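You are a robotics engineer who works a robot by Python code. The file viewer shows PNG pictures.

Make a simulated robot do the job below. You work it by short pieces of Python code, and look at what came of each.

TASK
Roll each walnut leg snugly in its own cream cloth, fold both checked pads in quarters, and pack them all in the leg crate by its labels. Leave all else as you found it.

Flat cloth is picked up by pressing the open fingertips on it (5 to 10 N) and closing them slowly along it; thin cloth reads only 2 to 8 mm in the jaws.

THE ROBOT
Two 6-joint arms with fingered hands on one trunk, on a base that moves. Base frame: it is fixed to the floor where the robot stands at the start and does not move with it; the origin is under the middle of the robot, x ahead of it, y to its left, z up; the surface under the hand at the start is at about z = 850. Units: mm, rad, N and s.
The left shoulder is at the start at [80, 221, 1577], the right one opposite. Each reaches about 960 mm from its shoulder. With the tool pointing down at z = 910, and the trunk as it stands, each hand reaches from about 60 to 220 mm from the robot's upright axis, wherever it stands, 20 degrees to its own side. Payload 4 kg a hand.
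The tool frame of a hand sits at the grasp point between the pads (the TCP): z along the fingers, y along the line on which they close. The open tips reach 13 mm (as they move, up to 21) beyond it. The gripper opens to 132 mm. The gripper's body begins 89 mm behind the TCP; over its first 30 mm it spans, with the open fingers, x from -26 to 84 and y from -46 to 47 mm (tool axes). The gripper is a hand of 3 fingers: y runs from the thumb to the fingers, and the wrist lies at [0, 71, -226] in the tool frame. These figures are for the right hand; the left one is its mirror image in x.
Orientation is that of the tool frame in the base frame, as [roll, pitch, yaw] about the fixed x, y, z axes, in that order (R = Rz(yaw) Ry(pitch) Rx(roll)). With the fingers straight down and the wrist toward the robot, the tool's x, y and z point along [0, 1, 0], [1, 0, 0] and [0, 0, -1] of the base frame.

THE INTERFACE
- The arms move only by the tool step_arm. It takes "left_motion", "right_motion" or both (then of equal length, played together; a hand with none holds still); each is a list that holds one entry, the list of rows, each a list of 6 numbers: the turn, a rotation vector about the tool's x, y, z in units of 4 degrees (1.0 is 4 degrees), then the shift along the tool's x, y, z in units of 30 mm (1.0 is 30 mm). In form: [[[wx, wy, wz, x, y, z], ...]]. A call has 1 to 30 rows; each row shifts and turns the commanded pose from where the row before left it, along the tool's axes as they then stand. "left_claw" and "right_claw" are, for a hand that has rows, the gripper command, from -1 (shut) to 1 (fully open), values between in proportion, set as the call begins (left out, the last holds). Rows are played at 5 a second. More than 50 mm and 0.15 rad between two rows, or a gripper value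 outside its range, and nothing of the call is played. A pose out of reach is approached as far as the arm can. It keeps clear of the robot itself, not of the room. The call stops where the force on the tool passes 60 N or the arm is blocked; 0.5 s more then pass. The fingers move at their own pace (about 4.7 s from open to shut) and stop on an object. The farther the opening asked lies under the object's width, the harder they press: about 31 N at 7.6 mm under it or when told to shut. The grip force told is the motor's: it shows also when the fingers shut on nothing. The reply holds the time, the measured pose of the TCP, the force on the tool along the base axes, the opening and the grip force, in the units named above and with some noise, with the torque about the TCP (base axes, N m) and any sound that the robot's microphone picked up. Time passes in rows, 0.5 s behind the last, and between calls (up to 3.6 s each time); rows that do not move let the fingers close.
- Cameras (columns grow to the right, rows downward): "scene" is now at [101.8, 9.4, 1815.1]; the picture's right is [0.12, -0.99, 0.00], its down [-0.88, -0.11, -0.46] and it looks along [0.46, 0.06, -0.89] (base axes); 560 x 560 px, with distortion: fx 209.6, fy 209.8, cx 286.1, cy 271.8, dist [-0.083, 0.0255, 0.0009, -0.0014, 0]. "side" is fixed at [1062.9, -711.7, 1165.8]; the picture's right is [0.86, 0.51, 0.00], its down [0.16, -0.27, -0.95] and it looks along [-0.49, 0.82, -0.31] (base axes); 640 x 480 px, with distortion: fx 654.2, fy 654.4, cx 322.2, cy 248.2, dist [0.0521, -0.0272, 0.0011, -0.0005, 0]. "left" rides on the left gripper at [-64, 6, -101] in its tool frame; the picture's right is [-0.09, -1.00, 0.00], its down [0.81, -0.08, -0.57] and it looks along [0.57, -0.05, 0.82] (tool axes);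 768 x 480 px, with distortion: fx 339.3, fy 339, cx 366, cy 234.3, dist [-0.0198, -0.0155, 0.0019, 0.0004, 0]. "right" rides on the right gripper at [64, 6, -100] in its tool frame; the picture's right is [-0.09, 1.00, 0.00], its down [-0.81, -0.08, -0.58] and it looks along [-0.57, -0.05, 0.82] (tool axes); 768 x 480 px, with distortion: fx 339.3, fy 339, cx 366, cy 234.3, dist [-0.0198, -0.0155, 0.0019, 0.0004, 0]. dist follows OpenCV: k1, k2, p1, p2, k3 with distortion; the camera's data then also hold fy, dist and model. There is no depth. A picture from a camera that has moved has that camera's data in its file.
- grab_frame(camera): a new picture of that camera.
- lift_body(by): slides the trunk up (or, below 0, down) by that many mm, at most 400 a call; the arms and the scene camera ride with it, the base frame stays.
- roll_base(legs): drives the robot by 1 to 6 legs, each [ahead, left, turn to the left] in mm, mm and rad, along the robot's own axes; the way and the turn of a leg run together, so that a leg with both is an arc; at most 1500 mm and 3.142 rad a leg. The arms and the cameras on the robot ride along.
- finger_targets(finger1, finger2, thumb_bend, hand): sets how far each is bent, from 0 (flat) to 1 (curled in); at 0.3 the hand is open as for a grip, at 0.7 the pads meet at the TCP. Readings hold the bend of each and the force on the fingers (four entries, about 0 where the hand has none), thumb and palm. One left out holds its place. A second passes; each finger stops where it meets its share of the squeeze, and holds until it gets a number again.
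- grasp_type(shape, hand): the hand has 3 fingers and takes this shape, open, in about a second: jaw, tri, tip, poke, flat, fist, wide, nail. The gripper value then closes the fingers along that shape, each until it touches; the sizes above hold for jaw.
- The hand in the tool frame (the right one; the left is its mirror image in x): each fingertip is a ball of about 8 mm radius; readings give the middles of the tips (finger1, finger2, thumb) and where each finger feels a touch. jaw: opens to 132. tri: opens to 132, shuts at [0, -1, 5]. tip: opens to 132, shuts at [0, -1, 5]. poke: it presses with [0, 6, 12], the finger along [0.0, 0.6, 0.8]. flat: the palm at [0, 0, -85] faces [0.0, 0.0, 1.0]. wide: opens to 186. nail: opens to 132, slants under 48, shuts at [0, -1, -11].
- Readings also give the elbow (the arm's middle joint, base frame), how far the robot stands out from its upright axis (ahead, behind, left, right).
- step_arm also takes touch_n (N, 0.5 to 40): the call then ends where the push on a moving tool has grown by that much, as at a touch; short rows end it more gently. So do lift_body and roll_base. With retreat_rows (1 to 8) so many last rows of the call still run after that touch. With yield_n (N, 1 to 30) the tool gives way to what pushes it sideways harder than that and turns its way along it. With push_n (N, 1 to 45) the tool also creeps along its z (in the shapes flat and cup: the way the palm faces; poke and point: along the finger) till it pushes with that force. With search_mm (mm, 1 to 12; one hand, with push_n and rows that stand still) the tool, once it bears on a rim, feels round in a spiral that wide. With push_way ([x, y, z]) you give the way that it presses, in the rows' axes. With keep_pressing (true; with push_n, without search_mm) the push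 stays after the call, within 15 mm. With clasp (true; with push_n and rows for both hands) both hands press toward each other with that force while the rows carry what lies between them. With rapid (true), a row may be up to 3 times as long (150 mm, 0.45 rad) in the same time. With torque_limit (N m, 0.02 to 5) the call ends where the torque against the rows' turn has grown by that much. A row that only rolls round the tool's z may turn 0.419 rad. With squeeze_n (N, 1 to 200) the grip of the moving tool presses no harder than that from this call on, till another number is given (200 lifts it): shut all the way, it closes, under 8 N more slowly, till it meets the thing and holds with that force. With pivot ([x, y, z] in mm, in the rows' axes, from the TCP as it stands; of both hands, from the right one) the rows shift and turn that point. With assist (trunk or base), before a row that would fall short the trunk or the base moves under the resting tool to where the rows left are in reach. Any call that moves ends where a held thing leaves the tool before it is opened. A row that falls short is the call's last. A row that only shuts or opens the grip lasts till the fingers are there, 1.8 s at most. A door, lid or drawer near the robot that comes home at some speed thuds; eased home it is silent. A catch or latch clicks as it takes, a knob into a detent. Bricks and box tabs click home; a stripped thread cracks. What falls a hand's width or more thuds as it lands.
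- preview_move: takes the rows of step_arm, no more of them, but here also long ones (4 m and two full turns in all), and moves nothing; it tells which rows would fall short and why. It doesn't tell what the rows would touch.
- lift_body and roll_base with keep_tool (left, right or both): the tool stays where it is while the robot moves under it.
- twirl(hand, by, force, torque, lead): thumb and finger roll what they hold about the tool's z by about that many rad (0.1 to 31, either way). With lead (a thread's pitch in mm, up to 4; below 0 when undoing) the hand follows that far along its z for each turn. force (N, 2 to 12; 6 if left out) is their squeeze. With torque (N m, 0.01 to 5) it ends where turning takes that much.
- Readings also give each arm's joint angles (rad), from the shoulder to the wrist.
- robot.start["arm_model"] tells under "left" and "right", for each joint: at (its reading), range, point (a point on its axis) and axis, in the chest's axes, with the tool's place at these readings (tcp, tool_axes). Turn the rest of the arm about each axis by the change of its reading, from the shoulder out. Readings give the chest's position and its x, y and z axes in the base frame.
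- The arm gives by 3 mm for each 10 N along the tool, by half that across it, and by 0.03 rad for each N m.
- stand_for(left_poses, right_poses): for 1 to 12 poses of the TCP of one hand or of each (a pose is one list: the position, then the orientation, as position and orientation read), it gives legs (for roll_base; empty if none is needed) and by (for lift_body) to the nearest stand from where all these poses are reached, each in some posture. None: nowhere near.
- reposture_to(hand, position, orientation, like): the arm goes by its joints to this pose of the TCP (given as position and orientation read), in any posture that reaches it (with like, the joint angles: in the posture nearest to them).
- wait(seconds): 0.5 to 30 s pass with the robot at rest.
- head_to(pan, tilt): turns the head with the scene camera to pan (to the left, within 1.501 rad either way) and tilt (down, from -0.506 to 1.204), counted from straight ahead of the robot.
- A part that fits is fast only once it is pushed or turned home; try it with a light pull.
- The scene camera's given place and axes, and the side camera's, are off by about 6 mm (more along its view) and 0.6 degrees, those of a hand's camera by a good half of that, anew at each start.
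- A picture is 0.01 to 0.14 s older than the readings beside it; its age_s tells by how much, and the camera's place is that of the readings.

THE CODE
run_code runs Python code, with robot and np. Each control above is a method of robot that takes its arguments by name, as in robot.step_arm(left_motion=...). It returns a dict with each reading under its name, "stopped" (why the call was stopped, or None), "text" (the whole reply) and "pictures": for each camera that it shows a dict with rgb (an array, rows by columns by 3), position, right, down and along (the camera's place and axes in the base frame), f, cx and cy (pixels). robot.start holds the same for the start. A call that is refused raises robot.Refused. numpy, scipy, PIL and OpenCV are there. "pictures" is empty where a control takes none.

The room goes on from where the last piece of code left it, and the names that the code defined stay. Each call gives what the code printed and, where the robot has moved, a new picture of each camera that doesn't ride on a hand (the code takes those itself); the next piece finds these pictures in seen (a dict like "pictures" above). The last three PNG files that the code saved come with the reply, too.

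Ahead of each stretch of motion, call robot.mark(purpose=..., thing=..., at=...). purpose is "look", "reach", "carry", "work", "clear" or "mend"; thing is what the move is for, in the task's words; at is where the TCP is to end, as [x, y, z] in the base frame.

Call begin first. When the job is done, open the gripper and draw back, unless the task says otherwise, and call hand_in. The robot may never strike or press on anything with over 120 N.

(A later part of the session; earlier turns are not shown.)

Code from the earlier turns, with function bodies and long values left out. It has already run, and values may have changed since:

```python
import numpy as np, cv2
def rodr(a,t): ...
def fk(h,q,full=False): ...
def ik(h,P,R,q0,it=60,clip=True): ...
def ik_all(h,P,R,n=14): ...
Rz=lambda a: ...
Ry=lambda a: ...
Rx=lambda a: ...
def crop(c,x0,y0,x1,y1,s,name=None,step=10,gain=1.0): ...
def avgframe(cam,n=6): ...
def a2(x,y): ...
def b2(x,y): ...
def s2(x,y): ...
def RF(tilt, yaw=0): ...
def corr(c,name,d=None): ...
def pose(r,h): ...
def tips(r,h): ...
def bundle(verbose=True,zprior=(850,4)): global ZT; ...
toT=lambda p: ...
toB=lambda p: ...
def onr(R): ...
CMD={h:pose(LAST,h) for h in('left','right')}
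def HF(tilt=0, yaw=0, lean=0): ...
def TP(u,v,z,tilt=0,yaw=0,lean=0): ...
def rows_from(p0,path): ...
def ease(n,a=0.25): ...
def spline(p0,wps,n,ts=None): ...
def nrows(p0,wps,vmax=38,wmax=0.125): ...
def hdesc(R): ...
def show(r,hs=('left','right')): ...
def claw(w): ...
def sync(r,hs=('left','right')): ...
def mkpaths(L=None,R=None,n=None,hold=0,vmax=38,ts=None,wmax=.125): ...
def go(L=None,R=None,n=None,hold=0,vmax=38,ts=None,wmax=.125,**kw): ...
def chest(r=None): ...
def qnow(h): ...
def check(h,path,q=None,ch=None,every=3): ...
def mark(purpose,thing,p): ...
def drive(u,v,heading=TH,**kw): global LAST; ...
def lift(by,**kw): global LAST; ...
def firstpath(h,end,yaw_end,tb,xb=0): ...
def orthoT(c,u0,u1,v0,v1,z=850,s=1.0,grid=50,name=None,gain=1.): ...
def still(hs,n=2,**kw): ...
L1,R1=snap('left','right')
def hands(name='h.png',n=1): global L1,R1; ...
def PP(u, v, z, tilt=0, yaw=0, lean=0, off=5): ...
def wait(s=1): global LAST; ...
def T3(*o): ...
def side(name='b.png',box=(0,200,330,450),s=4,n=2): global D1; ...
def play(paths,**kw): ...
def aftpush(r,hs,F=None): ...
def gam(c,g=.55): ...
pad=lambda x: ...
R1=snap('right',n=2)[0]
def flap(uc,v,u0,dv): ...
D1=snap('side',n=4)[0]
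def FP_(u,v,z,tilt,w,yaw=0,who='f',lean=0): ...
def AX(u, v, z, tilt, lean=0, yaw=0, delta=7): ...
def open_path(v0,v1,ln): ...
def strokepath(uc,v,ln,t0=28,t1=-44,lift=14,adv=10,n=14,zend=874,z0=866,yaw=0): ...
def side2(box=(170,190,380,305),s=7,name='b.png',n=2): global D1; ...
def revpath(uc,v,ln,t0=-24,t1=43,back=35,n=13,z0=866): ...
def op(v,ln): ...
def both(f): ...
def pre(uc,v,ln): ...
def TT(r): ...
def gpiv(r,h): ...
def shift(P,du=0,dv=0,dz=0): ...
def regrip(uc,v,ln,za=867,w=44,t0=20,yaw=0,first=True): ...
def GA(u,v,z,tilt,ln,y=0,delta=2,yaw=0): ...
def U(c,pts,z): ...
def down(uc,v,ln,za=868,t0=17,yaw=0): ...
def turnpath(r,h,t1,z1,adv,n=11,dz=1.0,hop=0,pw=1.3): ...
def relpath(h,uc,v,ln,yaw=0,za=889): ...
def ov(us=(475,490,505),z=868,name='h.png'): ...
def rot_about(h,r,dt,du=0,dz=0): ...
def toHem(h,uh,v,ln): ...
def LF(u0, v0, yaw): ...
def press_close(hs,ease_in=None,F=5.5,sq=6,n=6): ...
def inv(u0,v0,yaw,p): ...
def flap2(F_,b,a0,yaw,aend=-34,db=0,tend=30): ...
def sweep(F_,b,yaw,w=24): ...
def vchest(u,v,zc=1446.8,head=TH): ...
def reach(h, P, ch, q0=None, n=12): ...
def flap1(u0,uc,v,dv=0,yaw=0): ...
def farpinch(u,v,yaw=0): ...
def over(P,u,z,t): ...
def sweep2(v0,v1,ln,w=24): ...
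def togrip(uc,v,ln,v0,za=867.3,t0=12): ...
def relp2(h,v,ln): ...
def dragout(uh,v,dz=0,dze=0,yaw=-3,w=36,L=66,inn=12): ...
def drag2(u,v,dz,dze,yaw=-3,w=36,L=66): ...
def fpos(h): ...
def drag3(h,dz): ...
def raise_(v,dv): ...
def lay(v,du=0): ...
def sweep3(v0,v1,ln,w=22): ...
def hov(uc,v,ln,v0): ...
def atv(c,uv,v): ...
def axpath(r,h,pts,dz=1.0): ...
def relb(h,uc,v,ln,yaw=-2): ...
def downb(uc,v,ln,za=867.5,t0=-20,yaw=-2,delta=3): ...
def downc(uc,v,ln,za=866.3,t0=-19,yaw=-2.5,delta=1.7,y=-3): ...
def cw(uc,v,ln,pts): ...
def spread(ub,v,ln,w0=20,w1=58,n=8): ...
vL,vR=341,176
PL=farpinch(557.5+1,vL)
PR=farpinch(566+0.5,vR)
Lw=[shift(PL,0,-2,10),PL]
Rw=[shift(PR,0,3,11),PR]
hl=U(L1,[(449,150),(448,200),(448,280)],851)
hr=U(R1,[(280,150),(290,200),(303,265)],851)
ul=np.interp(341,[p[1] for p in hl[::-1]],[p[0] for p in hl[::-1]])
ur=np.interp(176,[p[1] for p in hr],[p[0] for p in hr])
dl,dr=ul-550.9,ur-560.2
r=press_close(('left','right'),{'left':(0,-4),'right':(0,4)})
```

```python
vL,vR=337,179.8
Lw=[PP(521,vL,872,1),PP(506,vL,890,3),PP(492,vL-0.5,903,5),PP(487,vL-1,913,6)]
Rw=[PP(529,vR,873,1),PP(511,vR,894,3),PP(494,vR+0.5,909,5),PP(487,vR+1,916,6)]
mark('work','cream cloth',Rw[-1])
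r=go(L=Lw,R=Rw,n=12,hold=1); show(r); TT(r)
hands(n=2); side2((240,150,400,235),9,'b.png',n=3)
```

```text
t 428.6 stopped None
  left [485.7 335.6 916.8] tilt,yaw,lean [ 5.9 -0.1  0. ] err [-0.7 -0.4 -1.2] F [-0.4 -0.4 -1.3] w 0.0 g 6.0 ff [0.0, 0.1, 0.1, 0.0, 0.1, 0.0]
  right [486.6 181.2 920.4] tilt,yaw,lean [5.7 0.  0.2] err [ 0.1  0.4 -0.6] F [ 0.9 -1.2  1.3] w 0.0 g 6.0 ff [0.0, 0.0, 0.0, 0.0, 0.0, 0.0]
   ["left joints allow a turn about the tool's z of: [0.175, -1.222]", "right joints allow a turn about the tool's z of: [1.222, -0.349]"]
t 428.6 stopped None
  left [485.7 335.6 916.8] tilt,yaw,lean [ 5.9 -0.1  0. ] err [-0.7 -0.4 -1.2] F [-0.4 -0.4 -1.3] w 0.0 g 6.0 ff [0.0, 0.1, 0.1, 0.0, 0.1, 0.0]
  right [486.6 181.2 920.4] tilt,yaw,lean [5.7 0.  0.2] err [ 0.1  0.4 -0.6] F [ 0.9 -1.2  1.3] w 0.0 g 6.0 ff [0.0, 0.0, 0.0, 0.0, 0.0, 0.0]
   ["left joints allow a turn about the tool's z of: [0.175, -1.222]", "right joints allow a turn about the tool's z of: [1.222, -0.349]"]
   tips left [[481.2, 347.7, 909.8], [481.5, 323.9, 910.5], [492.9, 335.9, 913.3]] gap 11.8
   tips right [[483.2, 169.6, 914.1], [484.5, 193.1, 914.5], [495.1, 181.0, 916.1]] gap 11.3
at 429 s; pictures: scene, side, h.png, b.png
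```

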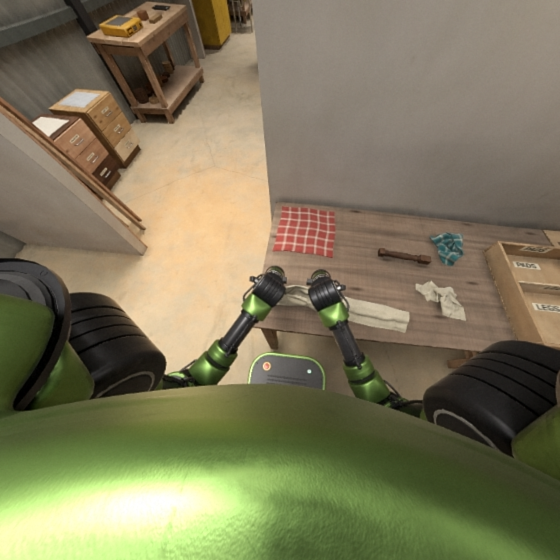

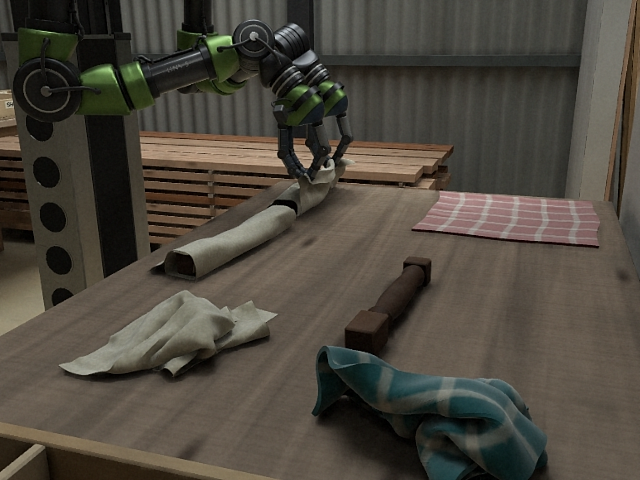

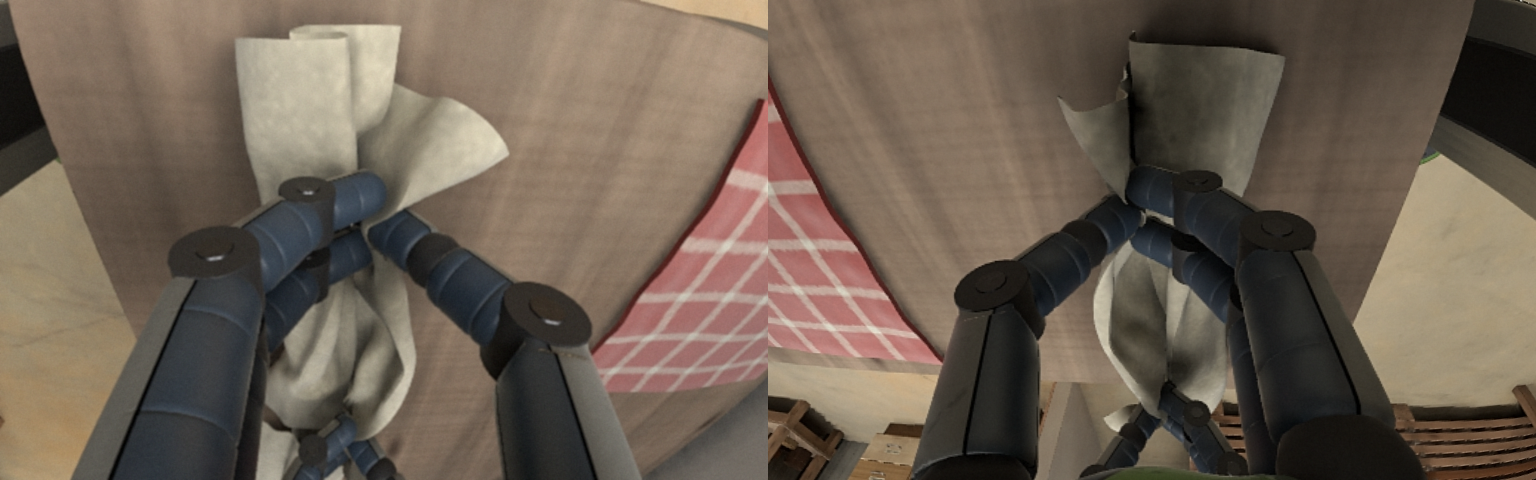

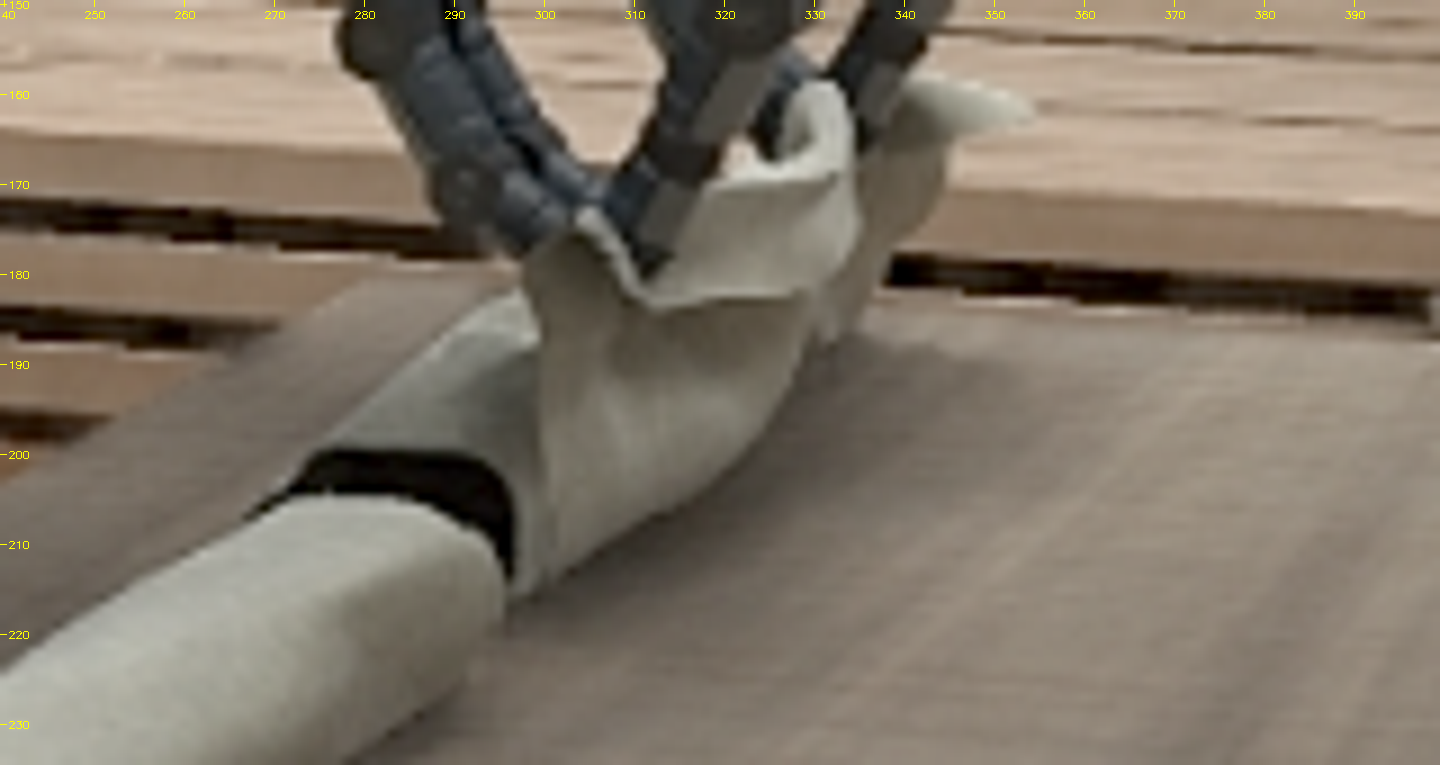

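```python
Lp,Rp=L1,R1
r=go(L=PP(484,vL-1,928,6),R=PP(484,vR+1,928,6),n=5,hold=1); show(r); TT(r)
hands(n=2); side2((240,150,400,235),9,'b.png',n=3)
```

```text
t 430.2 stopped None
  left [483.2 335.2 932.6] tilt,yaw,lean [ 6.  -0.1 -0. ] err [-0.3 -0.8 -0.4] F [ 0.1  0.1 -0.7] w 0.0 g 6.1 ff [0.0, 0.0, 0.1, 0.1, 0.0, 0.0]
  right [484.  181.3 932.6] tilt,yaw,lean [6.1 0.  0.3] err [ 0.5  0.5 -0.4] F [ 0.6 -0.3  0.4] w 0.0 g 6.3 ff [0.0, 0.1, 0.0, 0.1, 0.0, 0.0]
   ["left joints allow a turn about the tool's z of: [0.175, -1.222]", "right joints allow a turn about the tool's z of: [1.222, -0.349]"]
t 430.2 stopped None
  left [483.2 335.2 932.6] tilt,yaw,lean [ 6.  -0.1 -0. ] err [-0.3 -0.8 -0.4] F [ 0.1  0.1 -0.7] w 0.0 g 6.1 ff [0.0, 0.0, 0.1, 0.1, 0.0, 0.0]
  right [484.  181.3 932.6] tilt,yaw,lean [6.1 0.  0.3] err [ 0.5  0.5 -0.4] F [ 0.6 -0.3  0.4] w 0.0 g 6.3 ff [0.0, 0.1, 0.0, 0.1, 0.0, 0.0]
   ["left joints allow a turn about the tool's z of: [0.175, -1.222]", "right joints allow a turn about the tool's z of: [1.222, -0.349]"]
   tips left [[478.6, 347.3, 925.6], [479.0, 323.5, 926.3], [490.4, 335.5, 929.1]] gap 11.8
   tips right [[480.6, 169.7, 926.3], [481.9, 193.2, 926.7], [492.5, 181.1, 928.4]] gap 11.3
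at 430 s; pictures: scene, side, h.png, b.png
```

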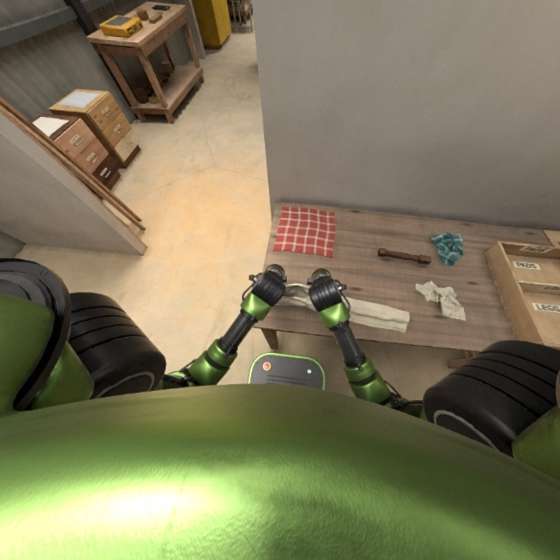

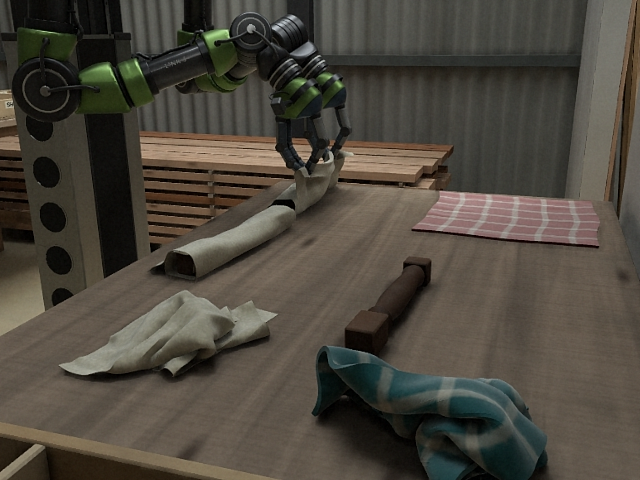

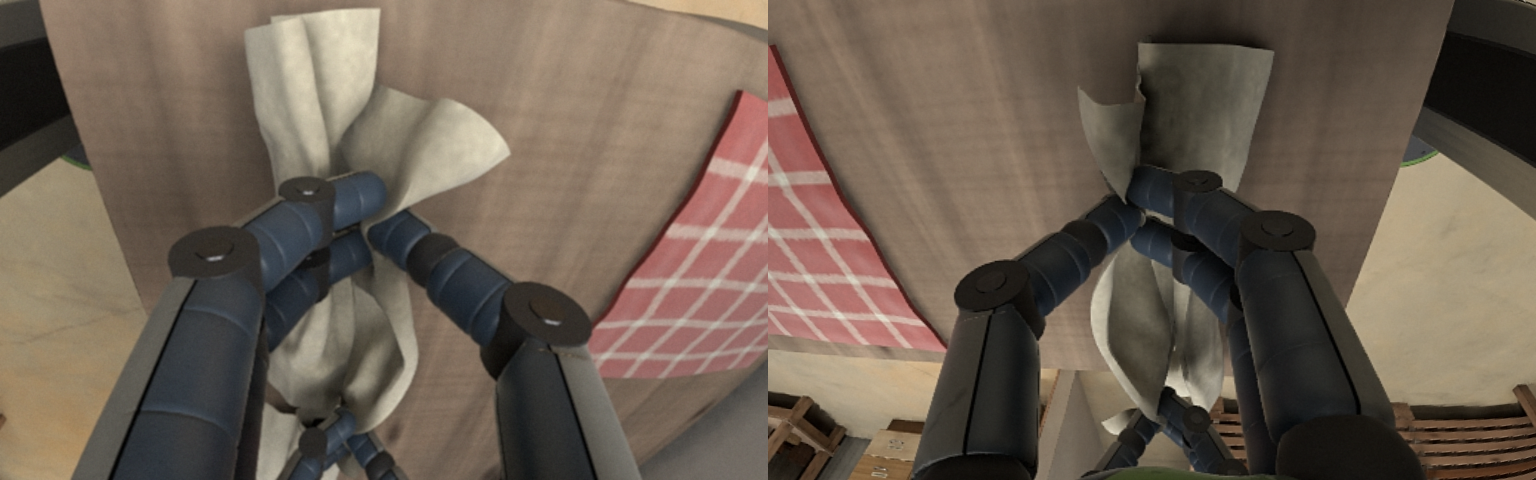

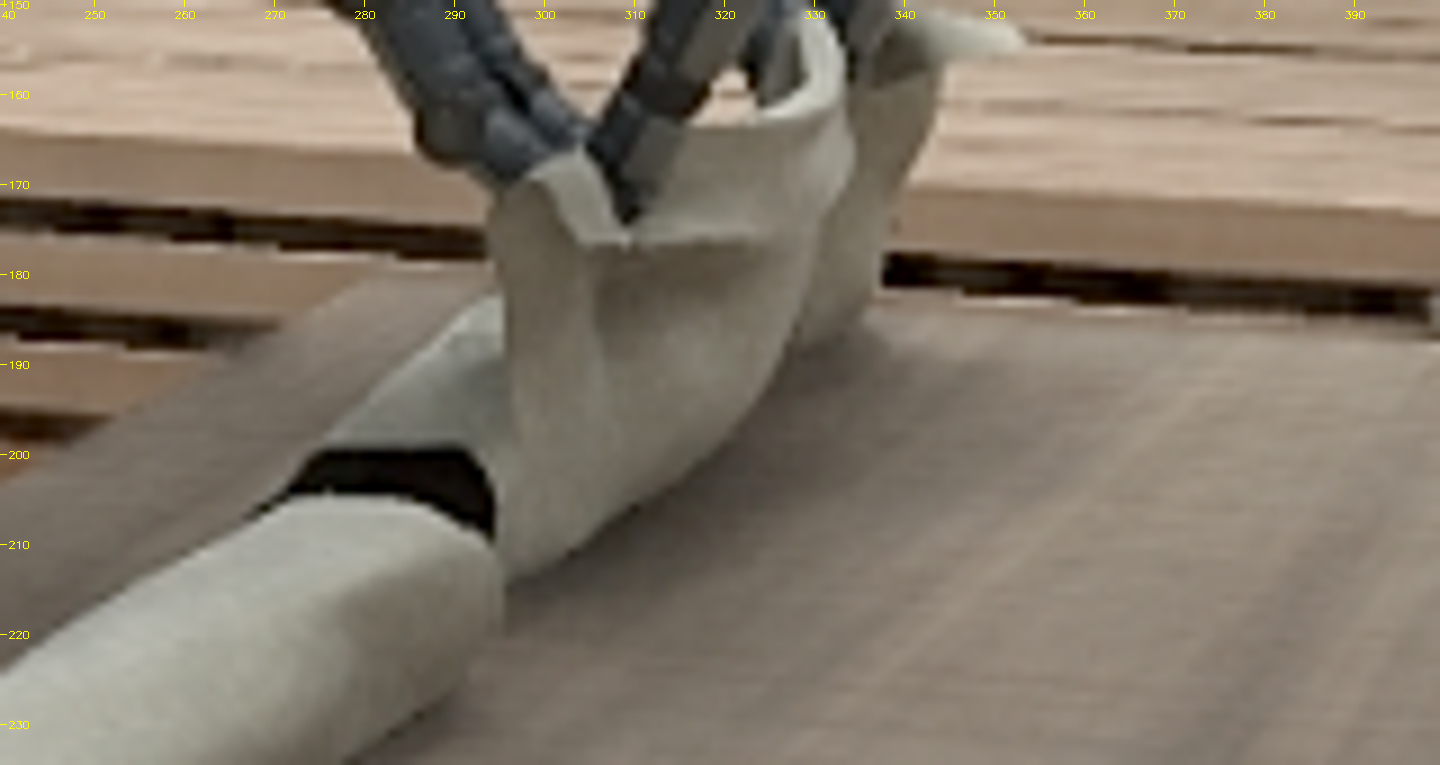

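```python
print('L',U(L1,[(246,32),(258,120),(273,190),(378,12),(372,90)],878))
print('R',U(R1,[(505,52),(490,120),(470,190),(372,45),(375,150)],878))
print([atv(D1,p,128) for p in((274,200),(290,199),(294,207),(268,206))])
crop(gam(L1,.8),220,0,520,300,3.5,'a.png'); crop(gam(R1,.6),290,20,530,260,4,'c.png')
```

```text
L [[436.9, 387.2, 878.0], [438.9, 354.2, 878.0], [443.4, 320.8, 878.0], [485.8, 397.9, 878.0], [486.5, 369.8, 878.0]]
R [[429.1, 135.6, 878.0], [432.3, 163.7, 878.0], [438.5, 199.9, 878.0], [484.0, 128.8, 878.0], [486.4, 175.6, 878.0]]
[array([444.6, 128. , 879.9]), array([475.1, 128. , 883.8]), array([482.3, 128. , 869.8]), array([432.6, 128. , 868.1])]
at 430 s; pictures: a.png, c.png
```

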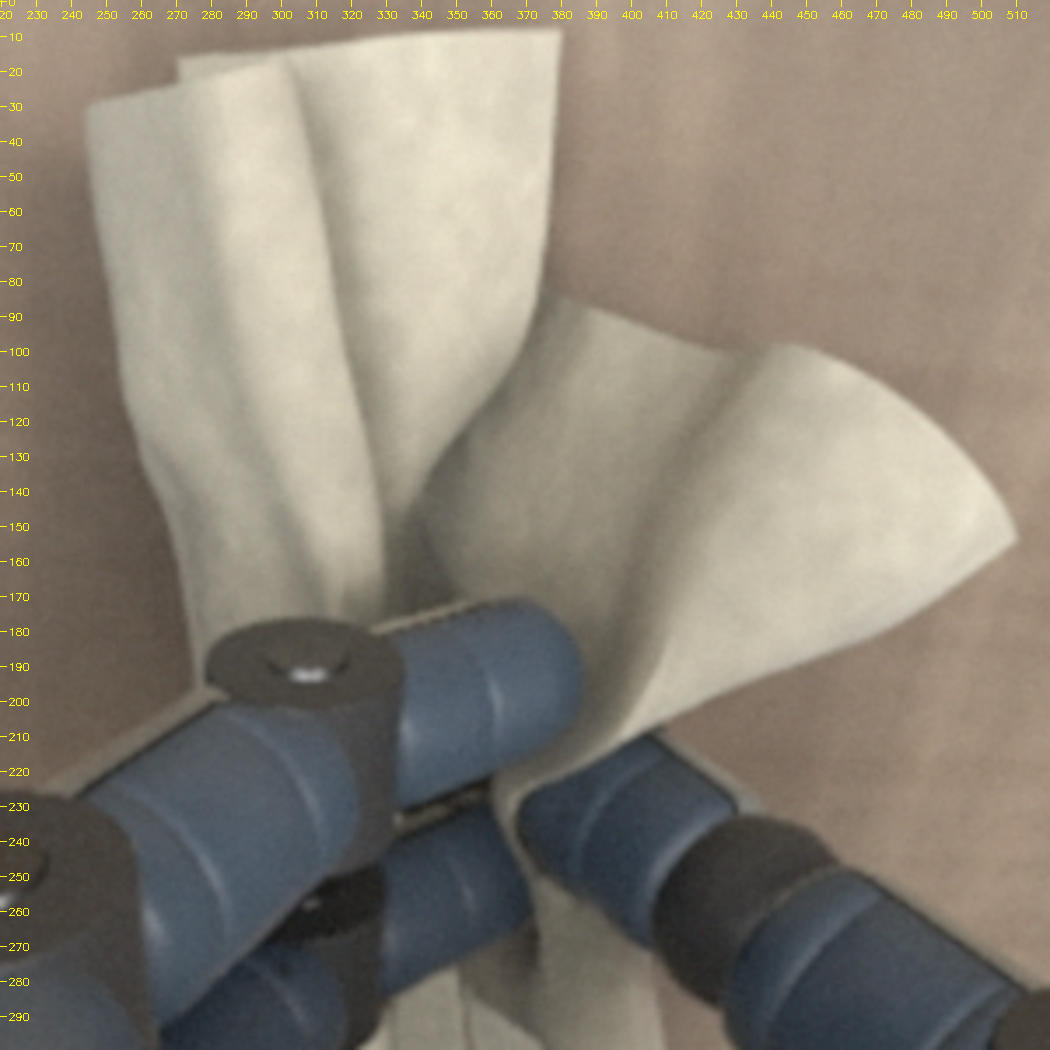

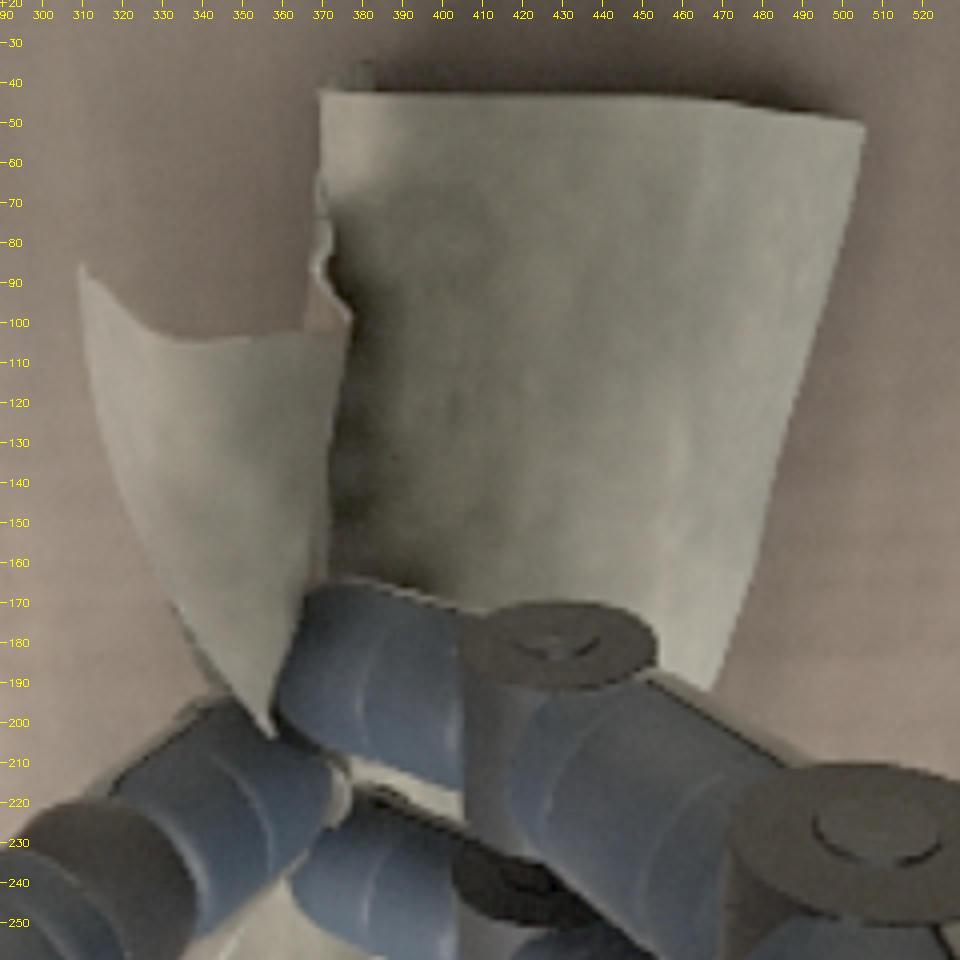

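```python
uc=460
pts=[(7,926,12),(-10,919,19),(-23,906,25),(-29,896,29)]
Lw=[PP(uc+a,vL-1,z,t) for a,z,t in pts]; Rw=[PP(uc+a,vR+1,z,t) for a,z,t in pts]
mark('work','cream cloth',Rw[-1])
r=go(L=Lw,R=Rw,n=11,hold=1); show(r); TT(r)
hands(n=2); side2((230,150,370,230),10,'b.png',n=3)
```

```text
t 433.1 stopped None
  left [427.8 335.3 900.3] tilt,yaw,lean [28.8  0.2  0.1] err [-0.7 -0.7 -0.1] F [-0.2  0.4 -1.2] w 0.0 g 5.5 ff [0.0, 0.0, 0.0, 0.0, 0.0, 0.1]
  right [428.2 181.3 900.3] tilt,yaw,lean [28.7 -0.1  0.1] err [-0.4  0.5 -0.1] F [ 1.  -1.1  1.5] w 0.0 g 5.8 ff [0.0, 0.0, 0.1, 0.1, 0.0, 0.0]
   ["left joints allow a turn about the tool's z of: [0.524, -1.571]", "right joints allow a turn about the tool's z of: [1.571, -0.524]"]
t 433.1 stopped None
  left [427.8 335.3 900.3] tilt,yaw,lean [28.8  0.2  0.1] err [-0.7 -0.7 -0.1] F [-0.2  0.4 -1.2] w 0.0 g 5.5 ff [0.0, 0.0, 0.0, 0.0, 0.0, 0.1]
  right [428.2 181.3 900.3] tilt,yaw,lean [28.7 -0.1  0.1] err [-0.4  0.5 -0.1] F [ 1.  -1.1  1.5] w 0.0 g 5.8 ff [0.0, 0.0, 0.1, 0.1, 0.0, 0.0]
   ["left joints allow a turn about the tool's z of: [0.524, -1.571]", "right joints allow a turn about the tool's z of: [1.571, -0.524]"]
   tips left [[426.3, 347.4, 892.1], [426.5, 323.6, 892.9], [435.8, 335.6, 899.9]] gap 11.8
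   tips right [[427.5, 169.7, 893.2], [428.6, 193.2, 894.0], [436.4, 181.3, 900.5]] gap 10.7
at 433 s; pictures: scene, side, h.png, b.png
```

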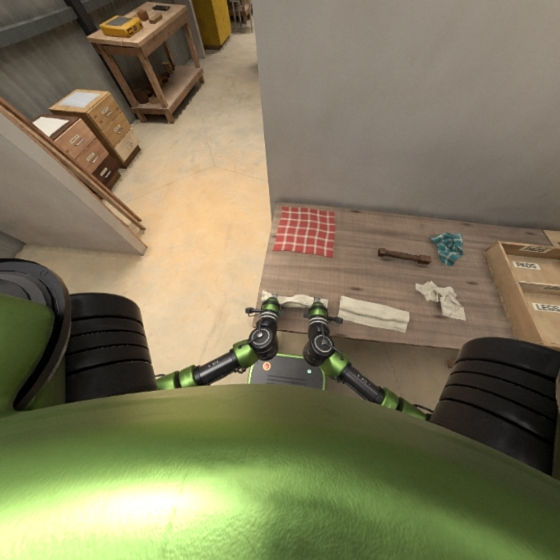

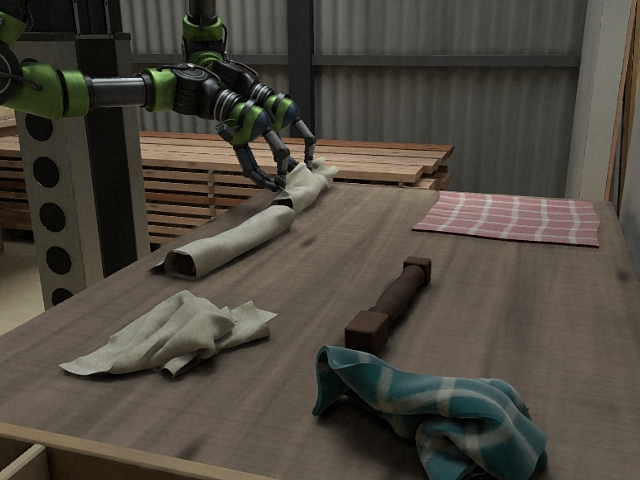

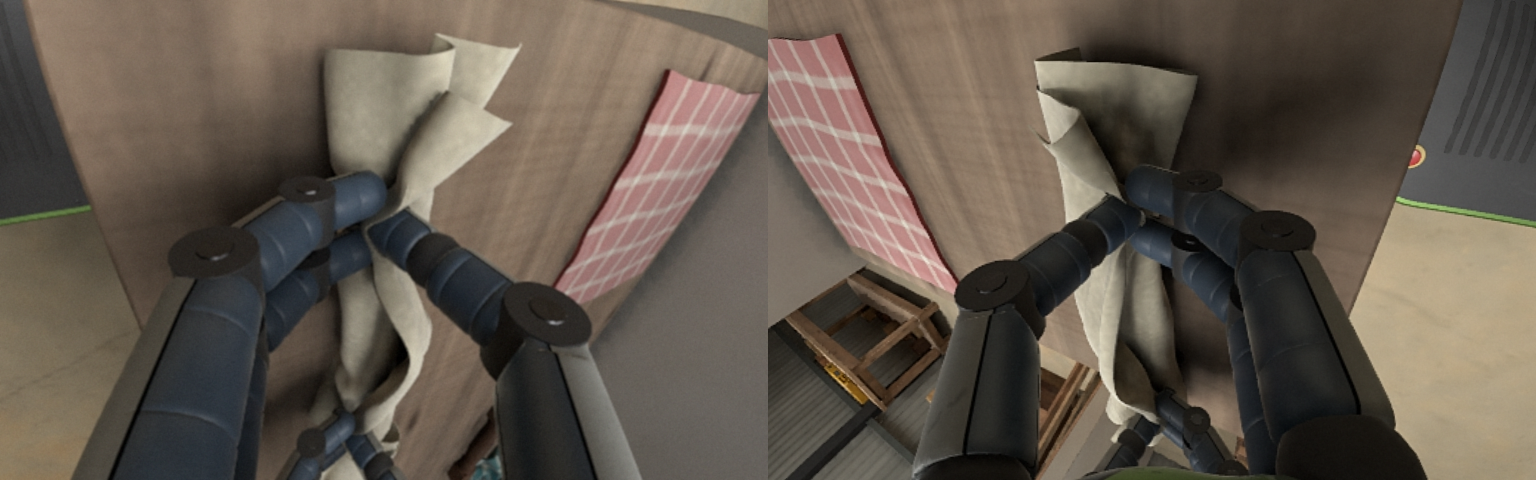

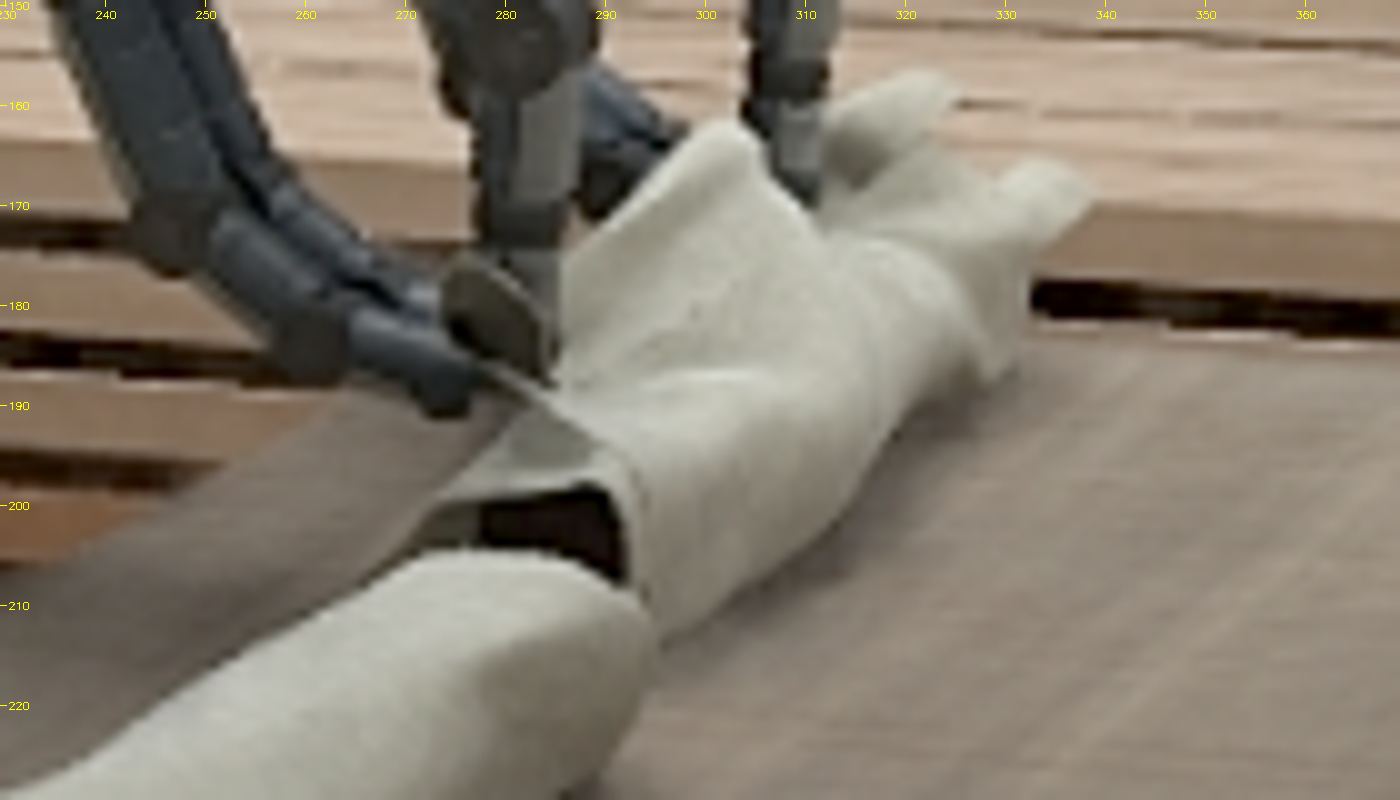

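```python
F_=LF(461,258,0)
Lw=sweep(F_,78,0); Rw=sweep(F_,-77,0)
mark('work','cream cloth',Rw[-1])
P=mkpaths(L=Lw,R=Rw,n=14)
P={h:[CMD[h]]*5+p for h,p in P.items()}
r=play(P,lw=24,rw=24); show(r); TT(r)
hands(n=2); side2((230,150,370,230),10,'b.png',n=3)
```

```text
t 438.0 stopped None
  left [364.8 335.3 898. ] tilt,yaw,lean [3.9 0.  0.2] err [-0.9 -0.7 -0.1] F [ 0.6 -0.6 -0.4] w 24.7 g 0.0 ff [0.0, 0.0, 0.1, 0.0, 0.0, 0.0]
  right [365.4 181.4 897.9] tilt,yaw,lean [ 3.9 -0.1 -0.1] err [-0.4  0.4 -0.2] F [ 0.8 -0.7  0. ] w 24.2 g 0.0 ff [0.0, 0.0, 0.0, 0.0, 0.0, 0.0]
   ["left joints allow a turn about the tool's z of: [0.524, -1.047]", "right joints allow a turn about the tool's z of: [1.047, -0.524]"]
t 438.0 stopped None
  left [364.8 335.3 898. ] tilt,yaw,lean [3.9 0.  0.2] err [-0.9 -0.7 -0.1] F [ 0.6 -0.6 -0.4] w 24.7 g 0.0 ff [0.0, 0.0, 0.1, 0.0, 0.0, 0.0]
  right [365.4 181.4 897.9] tilt,yaw,lean [ 3.9 -0.1 -0.1] err [-0.4  0.4 -0.2] F [ 0.8 -0.7  0. ] w 24.2 g 0.0 ff [0.0, 0.0, 0.0, 0.0, 0.0, 0.0]
   ["left joints allow a turn about the tool's z of: [0.524, -1.047]", "right joints allow a turn about the tool's z of: [1.047, -0.524]"]
   tips left [[345.9, 347.2, 890.4], [345.5, 322.6, 892.0], [386.1, 334.9, 896.0]] gap 40.6
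   tips right [[345.6, 169.3, 891.7], [345.8, 193.3, 891.4], [386.9, 181.0, 896.4]] gap 41.5
at 438 s; pictures: scene, side, h.png, b.png
```

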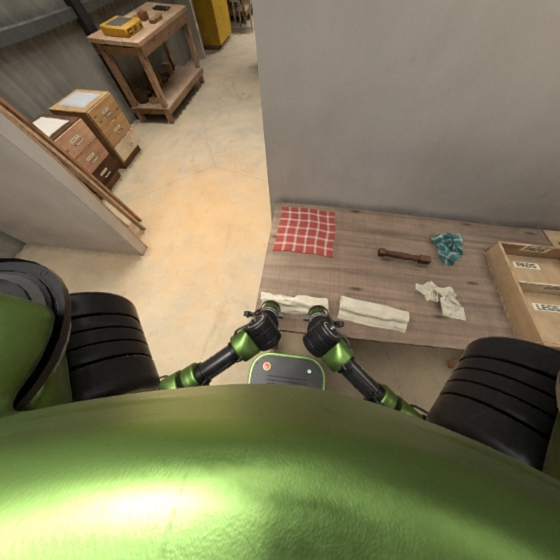

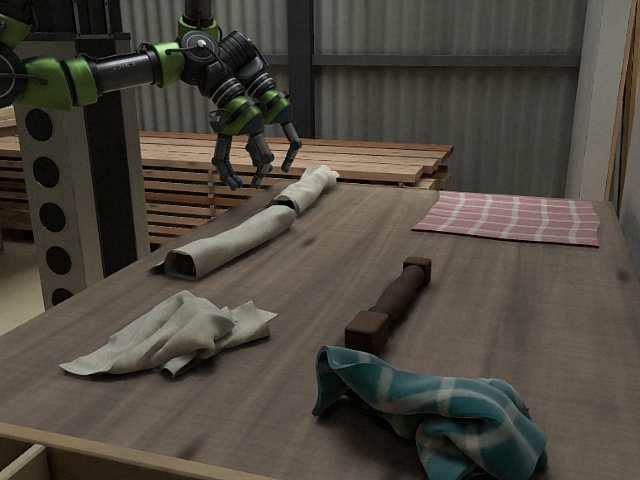

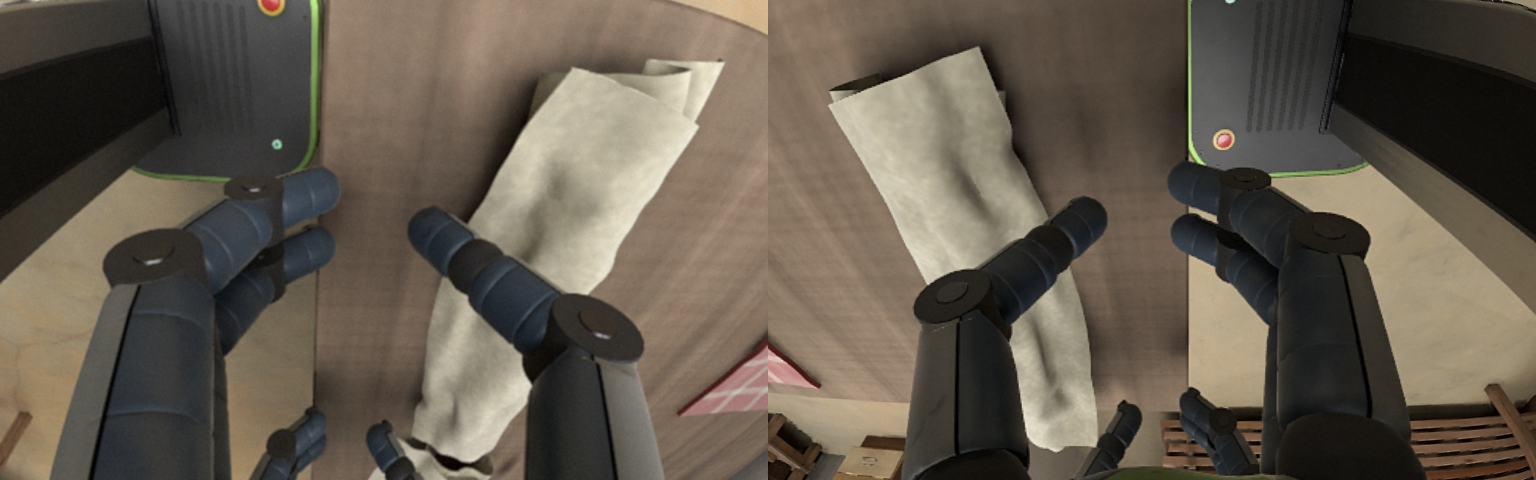

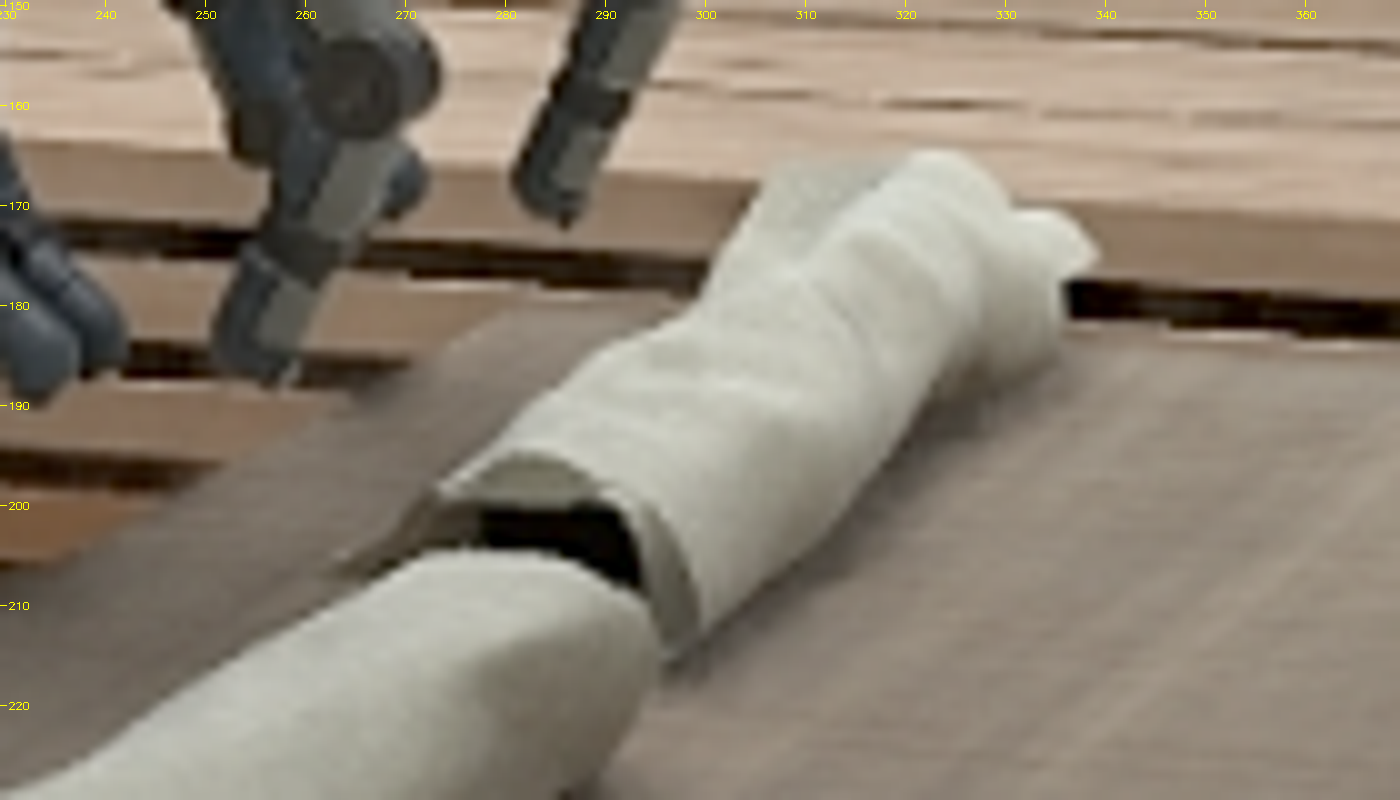

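```python
vL,vR=338,178
def brush(v,zt): return [PP(405,v,zt-1,0),PP(440,v,zt,0),PP(475,v,zt,0),PP(505,v,zt-7,0),PP(535,v,zt-14,0),PP(560,v,zt-8,0)]
Lw=brush(vL,896); Rw=brush(vR,895)
mark('mend','cream cloth',Rw[-1])
r=go(L=Lw,R=Rw,n=20,hold=1); show(r); TT(r)
hands(n=2); side2((240,150,400,235),9,'b.png',n=3)
```

```text
t 442.4 stopped None
  left [559.3 337.5 892.4] tilt,yaw,lean [-0.3  0.   0.2] err [-0.7 -0.5 -0.6] F [-0.2 -0.2 -0.2] w 25.2 g 0.0 ff [0.0, 0.0, 0.0, 0.0, 0.0, 0.0]
  right [560.2 178.  890.5] tilt,yaw,lean [-0.2 -0.2 -0.2] err [ 0.2  0.  -1.5] F [ 0.1 -0.6  0.7] w 24.2 g 0.0 ff [0.0, 0.0, 0.1, 0.1, 0.0, 0.0]
   ["left joints allow a turn about the tool's z of: [0.175, -1.396]", "right joints allow a turn about the tool's z of: [1.396, -0.175]"]
t 442.4 stopped None
  left [559.3 337.5 892.4] tilt,yaw,lean [-0.3  0.   0.2] err [-0.7 -0.5 -0.6] F [-0.2 -0.2 -0.2] w 25.2 g 0.0 ff [0.0, 0.0, 0.0, 0.0, 0.0, 0.0]
  right [560.2 178.  890.5] tilt,yaw,lean [-0.2 -0.2 -0.2] err [ 0.2  0.  -1.5] F [ 0.1 -0.6  0.7] w 24.2 g 0.0 ff [0.0, 0.0, 0.1, 0.1, 0.0, 0.0]
   ["left joints allow a turn about the tool's z of: [0.175, -1.396]", "right joints allow a turn about the tool's z of: [1.396, -0.175]"]
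   tips left [[538.8, 349.7, 887.1], [539.6, 324.8, 887.9], [580.4, 337.0, 888.8]] gap 41.1
   tips right [[540.1, 166.0, 885.7], [540.3, 189.9, 885.3], [581.6, 177.5, 887.4]] gap 41.5
at 442 s; pictures: scene, side, h.png, b.png
```

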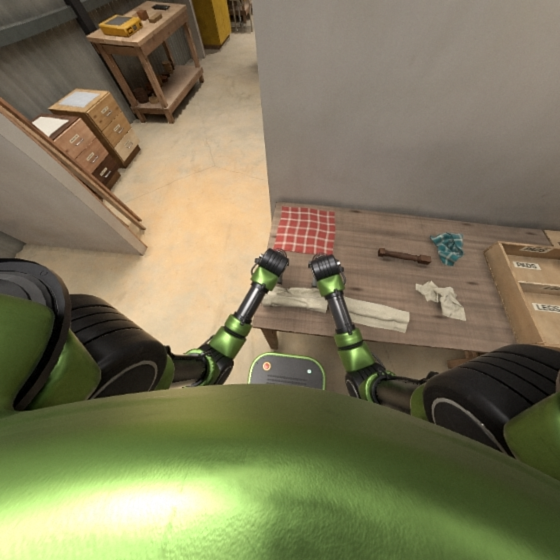

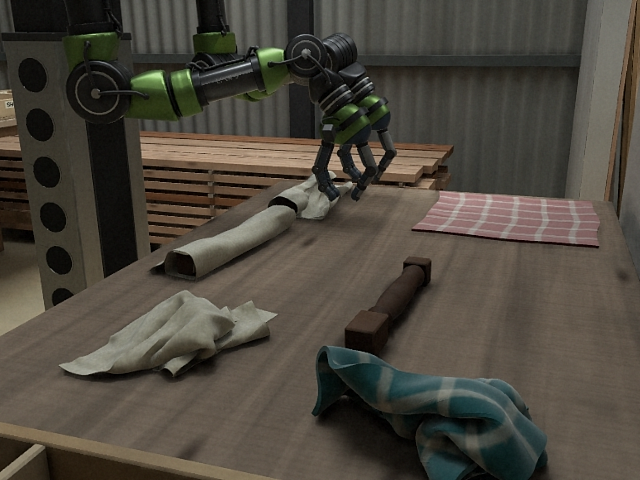

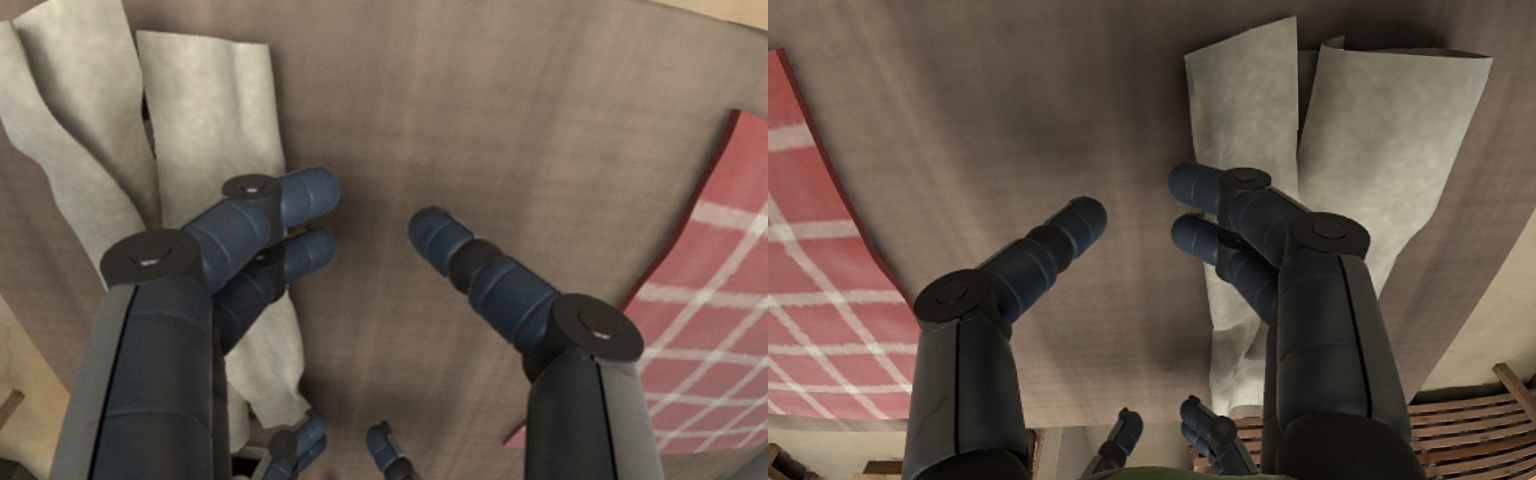

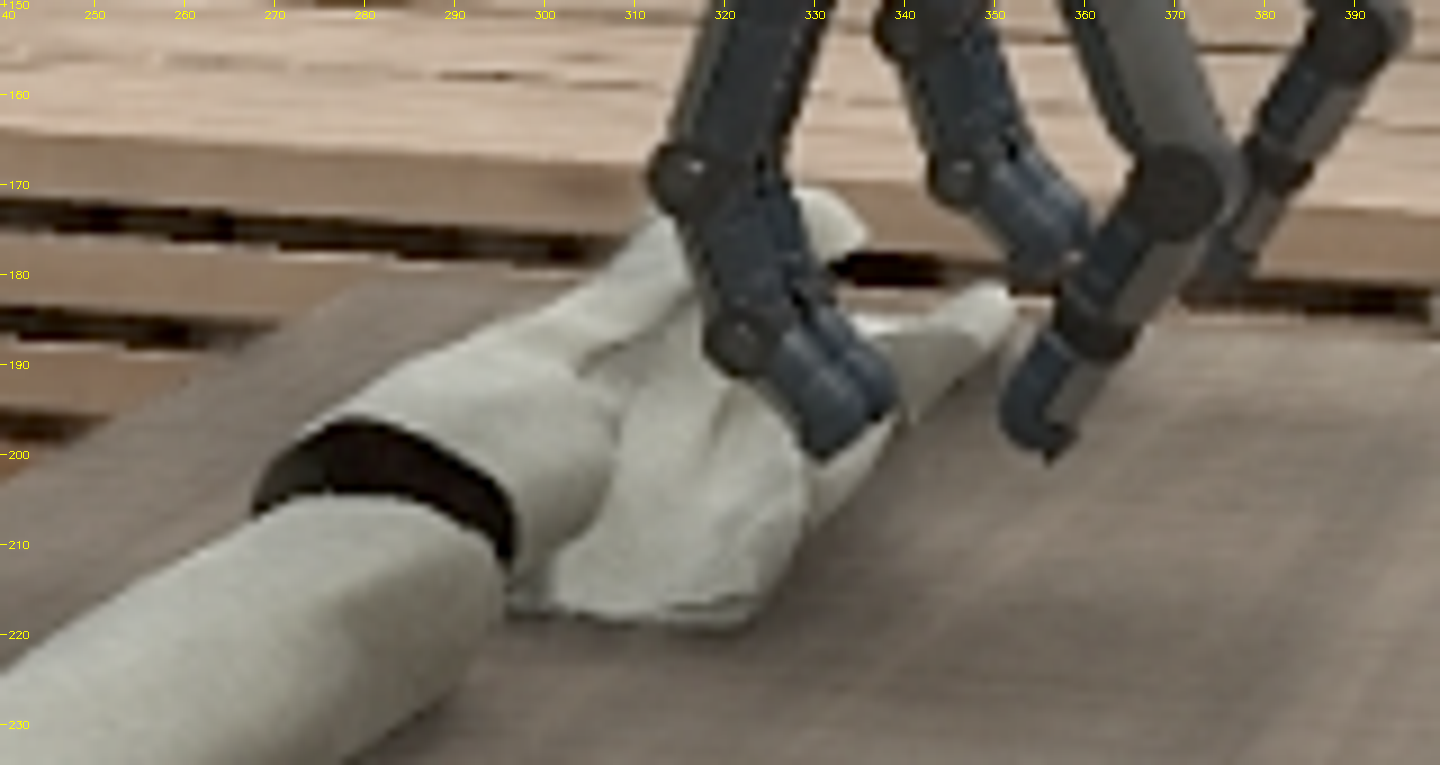

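```python
print('L hem',U(L1,[(138,32),(150,110),(158,180)],856),'fold',U(L1,[(268,45),(283,160),(303,370)],854))
print('R hem',U(R1,[(528,18),(530,110),(530,190)],856),'fold',U(R1,[(417,58),(422,155),(443,300)],854))
print(T3((R1,(528,18)),(D1,(301,214))))
crop(gam(L1,.8),0,0,340,300,3.5,'a.png'); crop(gam(R1,.7),400,0,740,300,3.5,'c.png')
```

```text
L hem [[473.5, 387.9, 856.0], [471.6, 361.0, 856.0], [467.7, 330.8, 856.0]] fold [[518.0, 387.1, 854.0], [521.8, 344.2, 854.0], [529.2, 195.9, 854.0]]
R hem [[497.4, 119.4, 856.0], [491.4, 152.9, 856.0], [485.0, 190.8, 856.0]] fold [[537.4, 129.5, 854.0], [535.7, 169.3, 854.0], [523.4, 263.0, 854.0]]
(array([498.8, 119. , 860.4]), array([0.3, 0.3]))
at 442 s; pictures: a.png, c.png
```

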